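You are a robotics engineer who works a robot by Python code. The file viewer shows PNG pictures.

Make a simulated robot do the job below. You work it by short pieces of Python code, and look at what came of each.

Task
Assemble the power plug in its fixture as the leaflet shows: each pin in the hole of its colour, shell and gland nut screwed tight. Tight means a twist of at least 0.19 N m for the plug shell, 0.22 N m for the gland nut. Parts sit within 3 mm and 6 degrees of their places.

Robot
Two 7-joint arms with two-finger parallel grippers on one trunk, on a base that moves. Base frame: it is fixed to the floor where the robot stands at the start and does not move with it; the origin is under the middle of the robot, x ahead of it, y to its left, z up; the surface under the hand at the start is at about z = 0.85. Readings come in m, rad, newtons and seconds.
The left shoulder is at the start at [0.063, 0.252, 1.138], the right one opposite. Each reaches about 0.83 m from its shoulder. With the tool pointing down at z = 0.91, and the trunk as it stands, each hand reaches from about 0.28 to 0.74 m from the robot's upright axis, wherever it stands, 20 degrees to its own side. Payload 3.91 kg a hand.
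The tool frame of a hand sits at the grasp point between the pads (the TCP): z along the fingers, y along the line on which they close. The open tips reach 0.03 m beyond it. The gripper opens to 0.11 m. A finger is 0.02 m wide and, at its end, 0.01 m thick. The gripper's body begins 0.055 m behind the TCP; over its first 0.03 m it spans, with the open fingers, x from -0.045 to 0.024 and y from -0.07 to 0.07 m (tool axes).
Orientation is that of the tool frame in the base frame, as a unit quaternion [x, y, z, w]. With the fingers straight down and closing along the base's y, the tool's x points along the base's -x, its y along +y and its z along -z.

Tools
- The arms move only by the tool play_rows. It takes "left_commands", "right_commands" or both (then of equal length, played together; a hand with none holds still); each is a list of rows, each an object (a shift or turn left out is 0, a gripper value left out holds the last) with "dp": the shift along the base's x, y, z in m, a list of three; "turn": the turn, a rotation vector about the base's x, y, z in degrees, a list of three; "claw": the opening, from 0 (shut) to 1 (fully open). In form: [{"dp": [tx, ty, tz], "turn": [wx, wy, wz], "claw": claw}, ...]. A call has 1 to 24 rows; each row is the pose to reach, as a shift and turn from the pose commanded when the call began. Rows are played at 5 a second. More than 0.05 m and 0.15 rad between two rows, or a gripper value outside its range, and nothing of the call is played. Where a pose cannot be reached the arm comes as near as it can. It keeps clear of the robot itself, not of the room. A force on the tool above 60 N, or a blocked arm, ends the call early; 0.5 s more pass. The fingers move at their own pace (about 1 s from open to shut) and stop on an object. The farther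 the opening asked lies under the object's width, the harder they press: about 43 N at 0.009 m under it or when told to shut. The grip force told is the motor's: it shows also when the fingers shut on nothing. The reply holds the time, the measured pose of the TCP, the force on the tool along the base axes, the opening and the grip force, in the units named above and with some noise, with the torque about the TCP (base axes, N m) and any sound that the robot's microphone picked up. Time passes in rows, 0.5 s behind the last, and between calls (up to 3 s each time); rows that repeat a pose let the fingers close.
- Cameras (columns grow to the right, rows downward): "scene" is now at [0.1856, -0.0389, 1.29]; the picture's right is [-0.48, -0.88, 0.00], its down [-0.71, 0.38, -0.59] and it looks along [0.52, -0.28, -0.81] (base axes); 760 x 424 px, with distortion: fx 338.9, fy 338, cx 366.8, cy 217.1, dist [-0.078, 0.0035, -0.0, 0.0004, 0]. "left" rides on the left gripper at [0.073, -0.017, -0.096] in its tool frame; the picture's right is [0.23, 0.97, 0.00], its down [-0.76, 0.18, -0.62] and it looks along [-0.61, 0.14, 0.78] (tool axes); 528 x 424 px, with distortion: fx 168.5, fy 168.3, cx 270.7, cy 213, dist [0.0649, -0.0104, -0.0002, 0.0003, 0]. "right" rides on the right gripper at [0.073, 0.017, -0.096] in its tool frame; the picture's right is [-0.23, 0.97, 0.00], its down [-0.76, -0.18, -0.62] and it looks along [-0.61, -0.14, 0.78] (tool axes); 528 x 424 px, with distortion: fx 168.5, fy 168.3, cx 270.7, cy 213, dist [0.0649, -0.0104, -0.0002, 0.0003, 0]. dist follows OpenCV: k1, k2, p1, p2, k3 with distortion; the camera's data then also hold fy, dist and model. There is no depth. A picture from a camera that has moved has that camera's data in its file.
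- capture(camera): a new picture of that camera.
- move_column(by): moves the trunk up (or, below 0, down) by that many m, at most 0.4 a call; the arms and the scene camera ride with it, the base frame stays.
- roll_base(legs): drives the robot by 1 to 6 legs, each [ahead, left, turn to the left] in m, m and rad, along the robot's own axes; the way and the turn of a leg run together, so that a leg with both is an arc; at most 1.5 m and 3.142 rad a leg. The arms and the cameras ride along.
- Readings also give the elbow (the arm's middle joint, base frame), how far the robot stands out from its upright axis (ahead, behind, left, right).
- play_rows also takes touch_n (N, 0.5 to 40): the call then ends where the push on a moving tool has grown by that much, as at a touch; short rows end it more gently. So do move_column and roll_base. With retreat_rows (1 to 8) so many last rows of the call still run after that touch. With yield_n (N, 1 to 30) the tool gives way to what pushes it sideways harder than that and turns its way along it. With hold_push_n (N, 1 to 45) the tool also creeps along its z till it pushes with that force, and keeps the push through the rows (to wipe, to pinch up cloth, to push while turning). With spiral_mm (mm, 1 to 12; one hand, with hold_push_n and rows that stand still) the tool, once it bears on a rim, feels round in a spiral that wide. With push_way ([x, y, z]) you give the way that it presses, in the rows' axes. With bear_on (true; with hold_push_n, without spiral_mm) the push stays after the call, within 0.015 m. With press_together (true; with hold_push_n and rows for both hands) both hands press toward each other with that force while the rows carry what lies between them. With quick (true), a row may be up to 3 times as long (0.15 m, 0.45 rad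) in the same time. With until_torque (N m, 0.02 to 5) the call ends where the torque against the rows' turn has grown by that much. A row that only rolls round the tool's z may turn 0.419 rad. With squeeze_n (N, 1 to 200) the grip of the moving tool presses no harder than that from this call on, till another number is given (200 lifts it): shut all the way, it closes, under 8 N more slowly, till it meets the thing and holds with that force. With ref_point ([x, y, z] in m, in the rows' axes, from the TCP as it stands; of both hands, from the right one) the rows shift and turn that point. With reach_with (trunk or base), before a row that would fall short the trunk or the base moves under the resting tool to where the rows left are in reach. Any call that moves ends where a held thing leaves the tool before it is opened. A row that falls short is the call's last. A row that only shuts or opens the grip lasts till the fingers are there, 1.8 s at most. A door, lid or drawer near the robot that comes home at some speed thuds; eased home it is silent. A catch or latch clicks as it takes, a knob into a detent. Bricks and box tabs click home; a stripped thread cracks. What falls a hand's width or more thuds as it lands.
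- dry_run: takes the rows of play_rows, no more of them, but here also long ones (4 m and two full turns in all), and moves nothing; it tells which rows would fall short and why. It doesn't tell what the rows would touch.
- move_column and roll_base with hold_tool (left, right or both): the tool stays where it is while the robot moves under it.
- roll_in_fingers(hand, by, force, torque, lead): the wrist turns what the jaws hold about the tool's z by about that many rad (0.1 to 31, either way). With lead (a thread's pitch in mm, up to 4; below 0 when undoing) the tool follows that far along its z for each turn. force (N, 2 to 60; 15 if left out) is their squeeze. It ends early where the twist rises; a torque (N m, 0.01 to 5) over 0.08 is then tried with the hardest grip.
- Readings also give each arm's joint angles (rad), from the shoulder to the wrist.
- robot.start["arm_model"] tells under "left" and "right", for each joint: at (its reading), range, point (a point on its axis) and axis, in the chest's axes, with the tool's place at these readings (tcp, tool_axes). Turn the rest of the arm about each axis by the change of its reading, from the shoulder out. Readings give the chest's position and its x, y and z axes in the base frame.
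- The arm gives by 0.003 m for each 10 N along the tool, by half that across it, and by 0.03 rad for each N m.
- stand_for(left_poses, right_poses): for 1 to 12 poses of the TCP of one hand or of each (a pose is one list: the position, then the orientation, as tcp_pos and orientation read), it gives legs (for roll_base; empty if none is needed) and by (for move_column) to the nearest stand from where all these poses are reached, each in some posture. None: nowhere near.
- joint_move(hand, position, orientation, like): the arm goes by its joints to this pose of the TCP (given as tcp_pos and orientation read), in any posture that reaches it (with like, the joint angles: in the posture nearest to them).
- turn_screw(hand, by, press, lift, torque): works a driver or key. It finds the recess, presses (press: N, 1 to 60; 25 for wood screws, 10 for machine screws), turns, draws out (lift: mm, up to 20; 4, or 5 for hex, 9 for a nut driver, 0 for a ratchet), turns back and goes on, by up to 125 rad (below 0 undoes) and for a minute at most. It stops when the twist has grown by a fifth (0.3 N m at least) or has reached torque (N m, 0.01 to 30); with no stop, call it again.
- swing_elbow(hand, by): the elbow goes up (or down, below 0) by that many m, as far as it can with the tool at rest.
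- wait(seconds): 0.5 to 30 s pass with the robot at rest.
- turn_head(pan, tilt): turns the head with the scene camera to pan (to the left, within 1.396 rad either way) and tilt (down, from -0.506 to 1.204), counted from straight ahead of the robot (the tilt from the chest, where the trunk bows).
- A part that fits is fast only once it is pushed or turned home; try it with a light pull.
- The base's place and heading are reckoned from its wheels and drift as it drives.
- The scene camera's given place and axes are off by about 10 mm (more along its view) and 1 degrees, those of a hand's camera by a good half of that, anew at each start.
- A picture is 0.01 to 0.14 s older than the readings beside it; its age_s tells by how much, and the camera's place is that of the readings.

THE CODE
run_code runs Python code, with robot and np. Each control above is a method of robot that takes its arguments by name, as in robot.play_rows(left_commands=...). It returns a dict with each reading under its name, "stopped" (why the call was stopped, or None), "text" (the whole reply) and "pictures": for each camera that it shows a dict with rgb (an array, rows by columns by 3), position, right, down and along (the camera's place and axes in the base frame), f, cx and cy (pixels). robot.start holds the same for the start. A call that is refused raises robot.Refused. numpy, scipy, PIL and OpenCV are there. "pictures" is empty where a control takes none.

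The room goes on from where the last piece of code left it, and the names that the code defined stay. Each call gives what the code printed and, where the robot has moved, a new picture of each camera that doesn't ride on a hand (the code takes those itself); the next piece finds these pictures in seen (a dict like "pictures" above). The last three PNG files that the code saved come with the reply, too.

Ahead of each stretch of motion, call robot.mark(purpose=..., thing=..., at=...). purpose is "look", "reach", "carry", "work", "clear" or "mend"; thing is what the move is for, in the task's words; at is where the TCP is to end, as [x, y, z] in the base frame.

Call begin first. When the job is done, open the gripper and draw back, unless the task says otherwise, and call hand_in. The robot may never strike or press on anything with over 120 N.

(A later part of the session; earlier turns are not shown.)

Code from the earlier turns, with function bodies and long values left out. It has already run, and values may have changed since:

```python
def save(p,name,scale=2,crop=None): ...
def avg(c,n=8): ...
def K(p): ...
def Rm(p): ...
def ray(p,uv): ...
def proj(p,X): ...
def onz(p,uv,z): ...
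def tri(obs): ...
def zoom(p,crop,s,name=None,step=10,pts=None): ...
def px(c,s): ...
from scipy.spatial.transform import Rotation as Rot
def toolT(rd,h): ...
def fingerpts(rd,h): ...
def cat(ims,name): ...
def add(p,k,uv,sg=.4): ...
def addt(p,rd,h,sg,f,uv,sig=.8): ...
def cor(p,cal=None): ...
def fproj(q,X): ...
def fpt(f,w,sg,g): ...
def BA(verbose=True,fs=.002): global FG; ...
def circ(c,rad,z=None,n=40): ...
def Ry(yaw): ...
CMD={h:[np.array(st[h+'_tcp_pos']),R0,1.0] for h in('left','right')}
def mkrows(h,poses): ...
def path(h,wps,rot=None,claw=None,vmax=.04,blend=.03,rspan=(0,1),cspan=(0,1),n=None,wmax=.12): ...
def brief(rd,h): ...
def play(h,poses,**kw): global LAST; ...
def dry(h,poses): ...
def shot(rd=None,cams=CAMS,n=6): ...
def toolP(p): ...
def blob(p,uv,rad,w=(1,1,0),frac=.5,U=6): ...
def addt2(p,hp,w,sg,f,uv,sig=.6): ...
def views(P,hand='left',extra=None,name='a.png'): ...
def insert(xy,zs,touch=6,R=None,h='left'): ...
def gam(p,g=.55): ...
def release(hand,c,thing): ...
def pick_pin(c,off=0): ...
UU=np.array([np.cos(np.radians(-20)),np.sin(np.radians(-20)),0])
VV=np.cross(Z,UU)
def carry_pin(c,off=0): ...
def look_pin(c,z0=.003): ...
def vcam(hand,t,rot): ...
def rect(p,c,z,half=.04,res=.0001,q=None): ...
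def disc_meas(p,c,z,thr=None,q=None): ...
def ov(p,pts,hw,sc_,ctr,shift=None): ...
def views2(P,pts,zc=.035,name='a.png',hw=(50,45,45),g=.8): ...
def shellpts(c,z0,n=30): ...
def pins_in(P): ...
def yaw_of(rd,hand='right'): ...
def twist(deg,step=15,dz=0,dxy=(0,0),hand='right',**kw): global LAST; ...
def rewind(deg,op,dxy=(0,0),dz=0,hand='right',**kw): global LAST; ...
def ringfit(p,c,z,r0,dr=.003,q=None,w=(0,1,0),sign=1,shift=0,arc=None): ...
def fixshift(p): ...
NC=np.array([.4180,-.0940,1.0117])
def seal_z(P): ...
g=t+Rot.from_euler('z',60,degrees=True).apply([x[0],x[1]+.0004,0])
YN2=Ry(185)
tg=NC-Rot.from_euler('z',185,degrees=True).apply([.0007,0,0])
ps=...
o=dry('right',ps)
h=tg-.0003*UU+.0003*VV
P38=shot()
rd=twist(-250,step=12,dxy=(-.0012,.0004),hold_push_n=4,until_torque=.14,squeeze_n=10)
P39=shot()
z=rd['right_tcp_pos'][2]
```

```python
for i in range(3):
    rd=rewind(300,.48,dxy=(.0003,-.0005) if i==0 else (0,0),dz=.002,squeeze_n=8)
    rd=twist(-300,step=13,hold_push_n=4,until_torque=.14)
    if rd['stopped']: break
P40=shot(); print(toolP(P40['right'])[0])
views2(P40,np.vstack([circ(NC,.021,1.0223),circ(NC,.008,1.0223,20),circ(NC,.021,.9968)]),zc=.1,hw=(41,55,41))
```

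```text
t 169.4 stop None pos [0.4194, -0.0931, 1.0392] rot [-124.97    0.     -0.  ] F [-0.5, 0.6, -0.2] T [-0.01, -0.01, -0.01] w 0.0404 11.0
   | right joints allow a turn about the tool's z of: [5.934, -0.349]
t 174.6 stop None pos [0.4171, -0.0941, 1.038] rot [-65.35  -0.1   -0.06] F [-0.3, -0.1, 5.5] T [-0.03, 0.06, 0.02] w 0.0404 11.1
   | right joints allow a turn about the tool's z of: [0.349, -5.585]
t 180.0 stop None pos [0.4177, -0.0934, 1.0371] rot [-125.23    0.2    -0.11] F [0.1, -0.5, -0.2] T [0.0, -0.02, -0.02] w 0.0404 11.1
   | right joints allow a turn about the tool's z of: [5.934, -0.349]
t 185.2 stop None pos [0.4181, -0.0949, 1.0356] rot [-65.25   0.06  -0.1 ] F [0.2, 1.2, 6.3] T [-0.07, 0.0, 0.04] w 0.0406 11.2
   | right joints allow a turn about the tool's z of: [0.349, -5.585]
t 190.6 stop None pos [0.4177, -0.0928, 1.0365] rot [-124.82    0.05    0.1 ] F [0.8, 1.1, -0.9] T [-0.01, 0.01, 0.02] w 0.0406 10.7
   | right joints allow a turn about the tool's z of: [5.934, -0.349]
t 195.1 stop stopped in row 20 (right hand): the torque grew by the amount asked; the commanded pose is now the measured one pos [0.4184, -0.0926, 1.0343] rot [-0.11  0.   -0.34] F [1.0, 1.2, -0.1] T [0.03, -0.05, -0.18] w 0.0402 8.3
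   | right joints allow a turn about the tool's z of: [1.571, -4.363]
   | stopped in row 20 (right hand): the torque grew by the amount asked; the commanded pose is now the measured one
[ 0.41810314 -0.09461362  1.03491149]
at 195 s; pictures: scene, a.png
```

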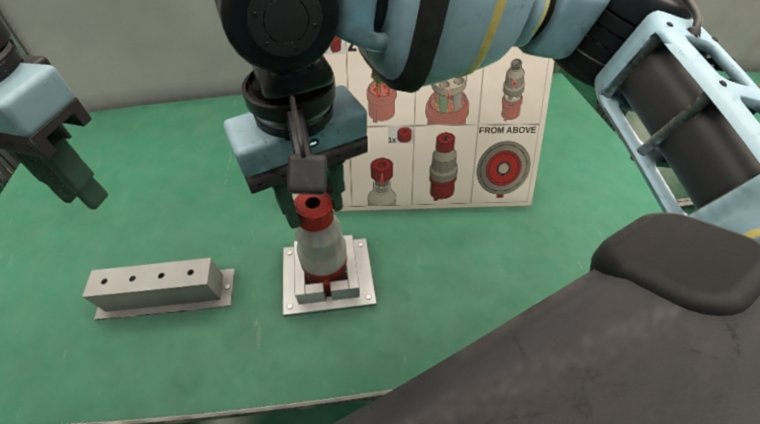

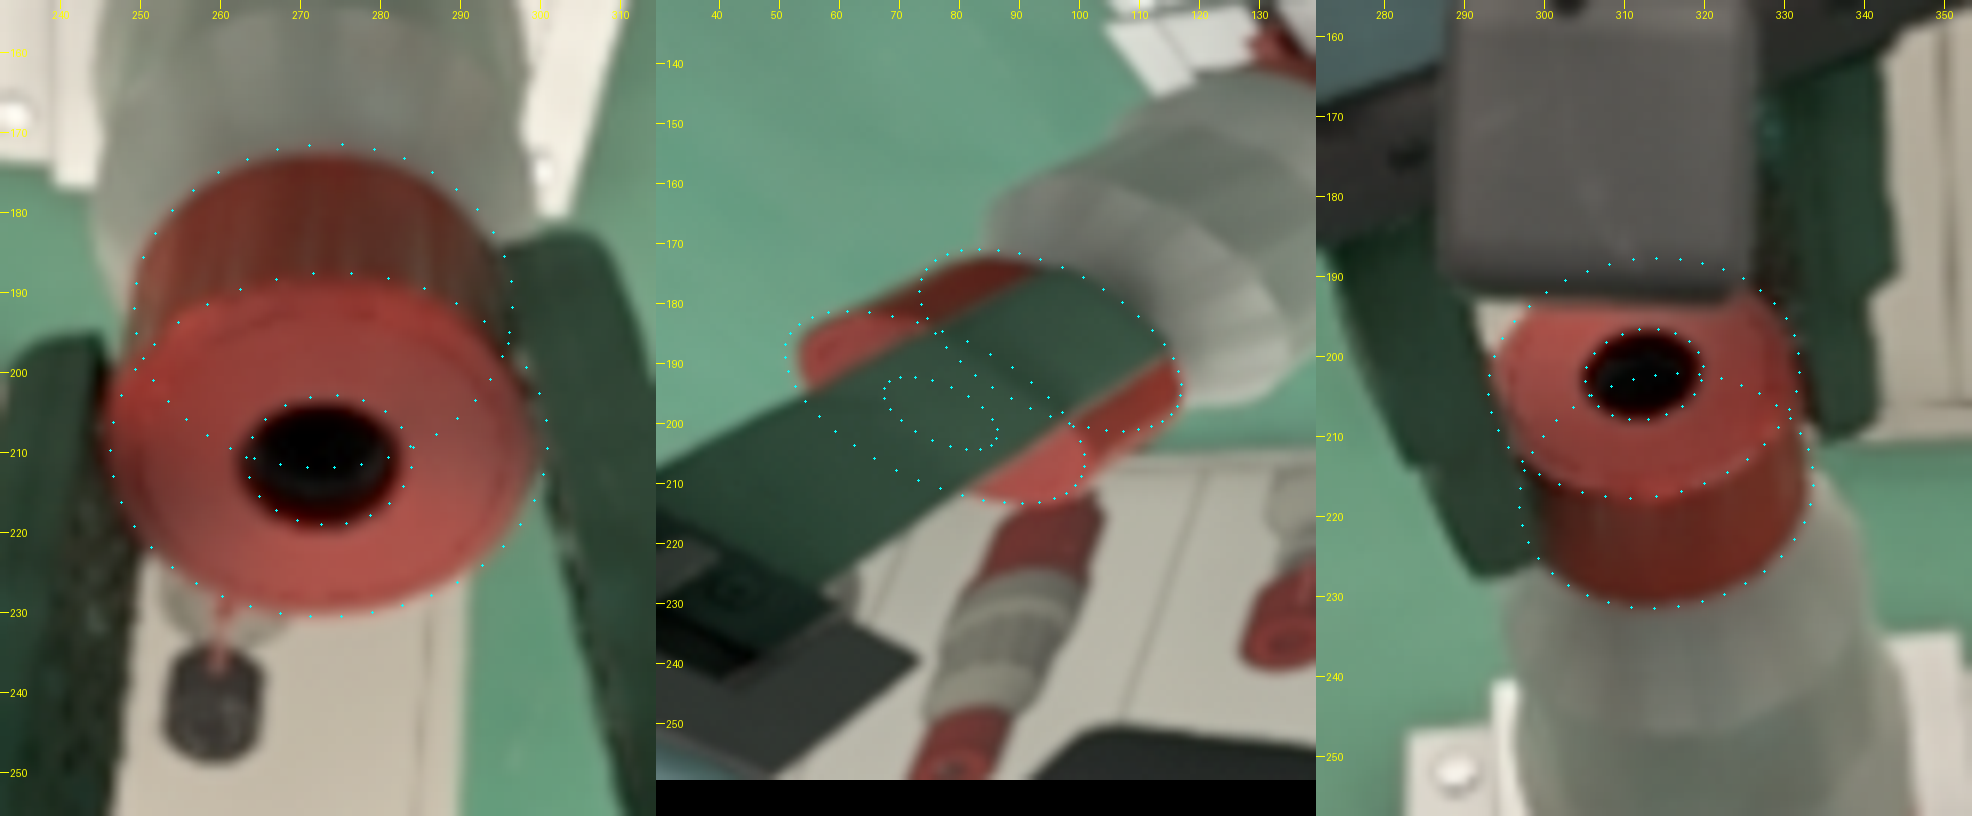

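```python
rd=twist(-7,step=1,until_torque=.55,squeeze_n=18)
for i in range(5):
    T=rd['right_wrist_torque'][2]
    if rd['stopped'] or T>=.33: break
    rd=twist(-float(np.clip((.37-T)/.05,1.5,5)),step=.8)
```

```text
t 197.2 stop None pos [0.4186, -0.093, 1.0343] rot [-5.84  0.14 -0.45] F [-0.8, -1.3, 0.6] T [-0.07, 0.05, 0.25] w 0.0401 16.7
   | right joints allow a turn about the tool's z of: [1.396, -4.538]
t 198.2 stop None pos [0.4185, -0.0939, 1.0345] rot [-8.15  0.15 -0.45] F [-2.2, 0.7, 0.5] T [0.05, 0.02, 0.35] w 0.0401 16.2
   | right joints allow a turn about the tool's z of: [1.396, -4.538]
at 198 s; pictures: scene
```

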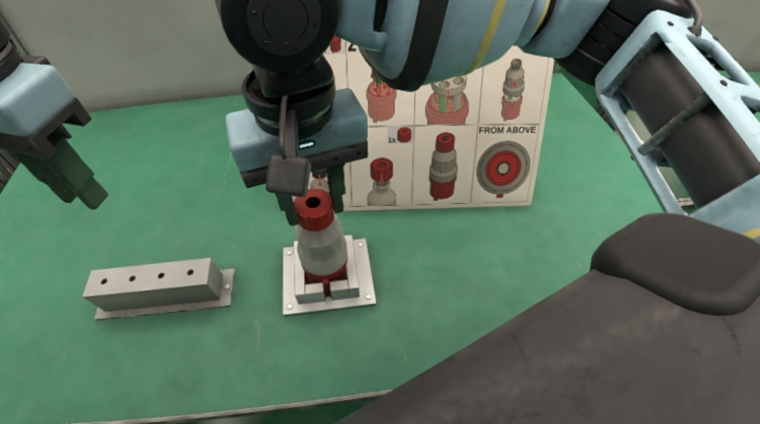

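```python
release('right',.52,'gland nut')
p=CMD['right'][0]; END=np.array([.36,-.27,1.12])
ps=path('right',[[p[0],p[1],1.105],END],Ry(0),1.0,blend=.03,rspan=(.25,1),cspan=(.1,.9))
o=dry('right',ps)
robot.mark(purpose='clear',thing='power plug',at=END.tolist())
rd=play('right',ps,left_commands=[{'claw':float(c)} for c in np.linspace(.2,1,len(ps))])
P41=shot(); print(rd['text'])
save(P41['scene'],'b.png',2)
SP=[(.0325,0),(.021,.1073),(.008,.1073)]
views2(P41,shellpts(NC,.915,24),zc=.05,hw=(75,75,65))
```

```text
t 198.8 stop None pos [0.4189, -0.0941, 1.0346] rot [-9.29  0.15 -0.45] F [-0.3, -1.4, 1.1] T [0.0, 0.01, -0.03] w 0.0568 0.1
   | left_mean force: [0.2, 0.01, 0.59]
   | right_mean force: [-0.79, 0.18, 0.01]
   | right joints allow a turn about the tool's z of: [1.396, -4.538]
every row is in reach
t 201.1 stop None pos [0.3607, -0.2685, 1.1197] rot [ 0.23 -0.23 -0.57] F [-0.1, 0.5, -0.5] T [0.01, 0.02, -0.01] w 0.1079 0.1
   | left joints allow a turn about the tool's z of: [3.491, -2.618]
   | right joints allow a turn about the tool's z of: [1.92, -4.189]
clock: 201.1
left_tcp_pos: [0.4892, 0.1111, 1.0989]
left_orientation: [0.356, 0.934, -0.002, 0.002]
left_ft_force: [0.3, 1.0, -0.1]
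left_wrist_torque: [-0.03, -0.01, 0.0]
left_gripper_width: 0.1101
left_finger_force: 0.1
left_joint angles: [2.302, 0.494, -1.482, 1.677, 1.833, -1.751, 0.487]
left_elbow: [0.3569, 0.3849, 1.223]
right_tcp_pos: [0.3607, -0.2685, 1.1197]
right_orientation: [-0.002, 1.0, -0.005, 0.002]
right_ft_force: [-0.1, 0.5, -0.5]
right_wrist_torque: [0.01, 0.02, -0.01]
right_gripper_width: 0.1079
right_finger_force: 0.1
right_joint angles: [2.361, 1.072, -1.347, 2.208, 2.012, -1.881, 1.216]
right_elbow: [0.2362, -0.5291, 1.204]
left joints allow a turn about the tool's z of: [3.491, -2.618]
right joints allow a turn about the tool's z of: [1.92, -4.189]
trunk travel left (down, up): [-0.403, 0.111]
robot x, y, heading: [0.0029, -0.0045, 0.001]
stands out: [0.545, 0.29, 0.449, 0.598]
chest position: [0.0446, -0.0003, 1.1493]
chest axes: [[0.8951, 0.0, -0.4459], [0.0, 1.0, 0.0], [0.4459, 0.0, 0.8951]]
head pan, tilt: [-0.496, 0.942]
at 201 s; pictures: scene, b.png, a.png
```

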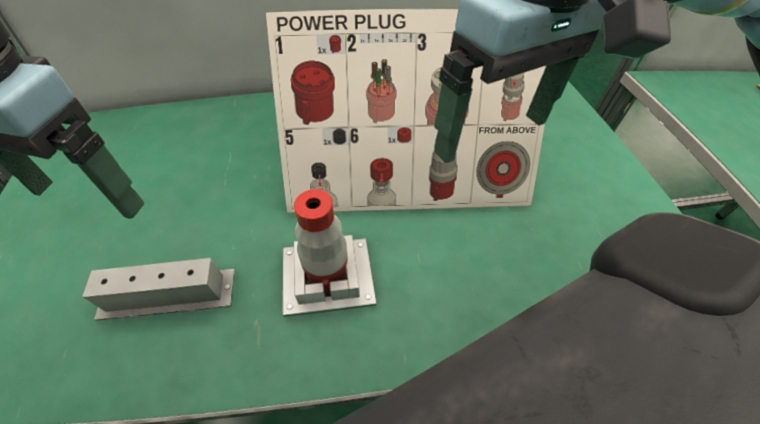

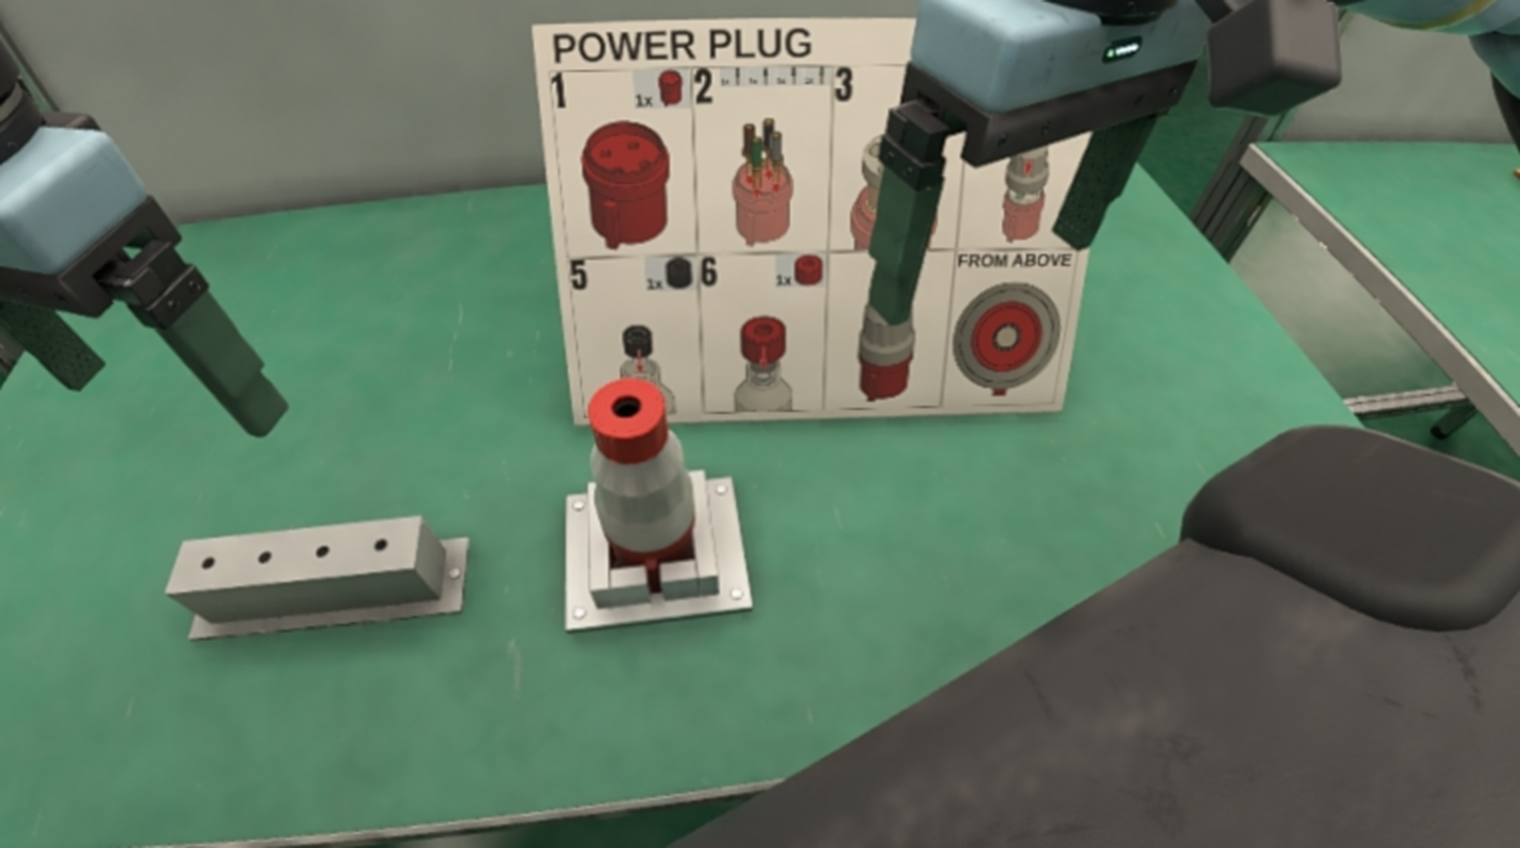

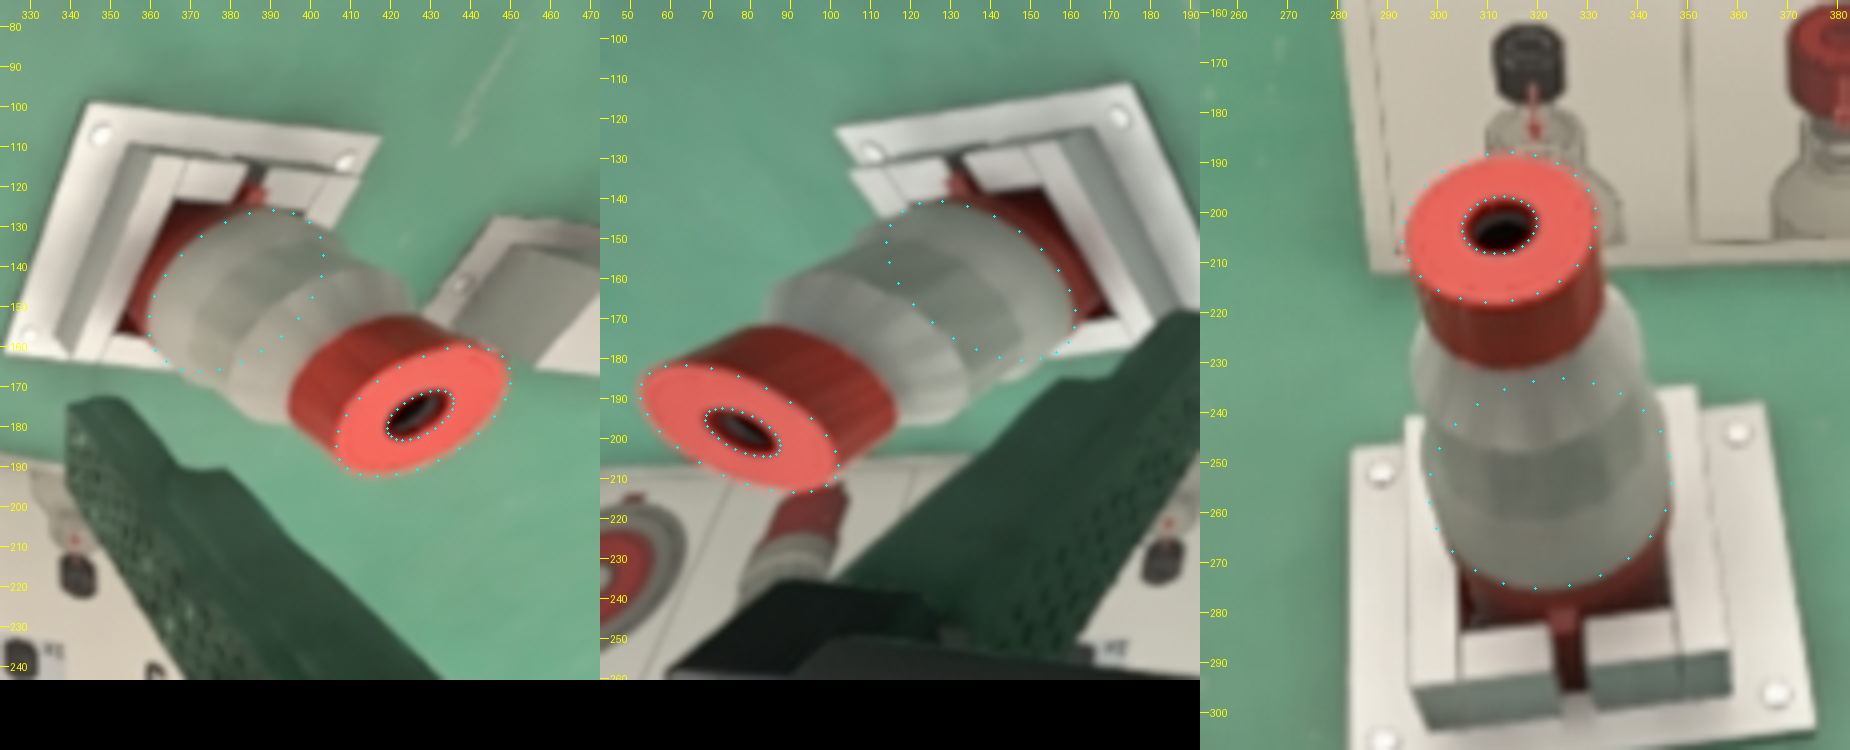

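Request:
hand_in()

```text
Handed in.
```

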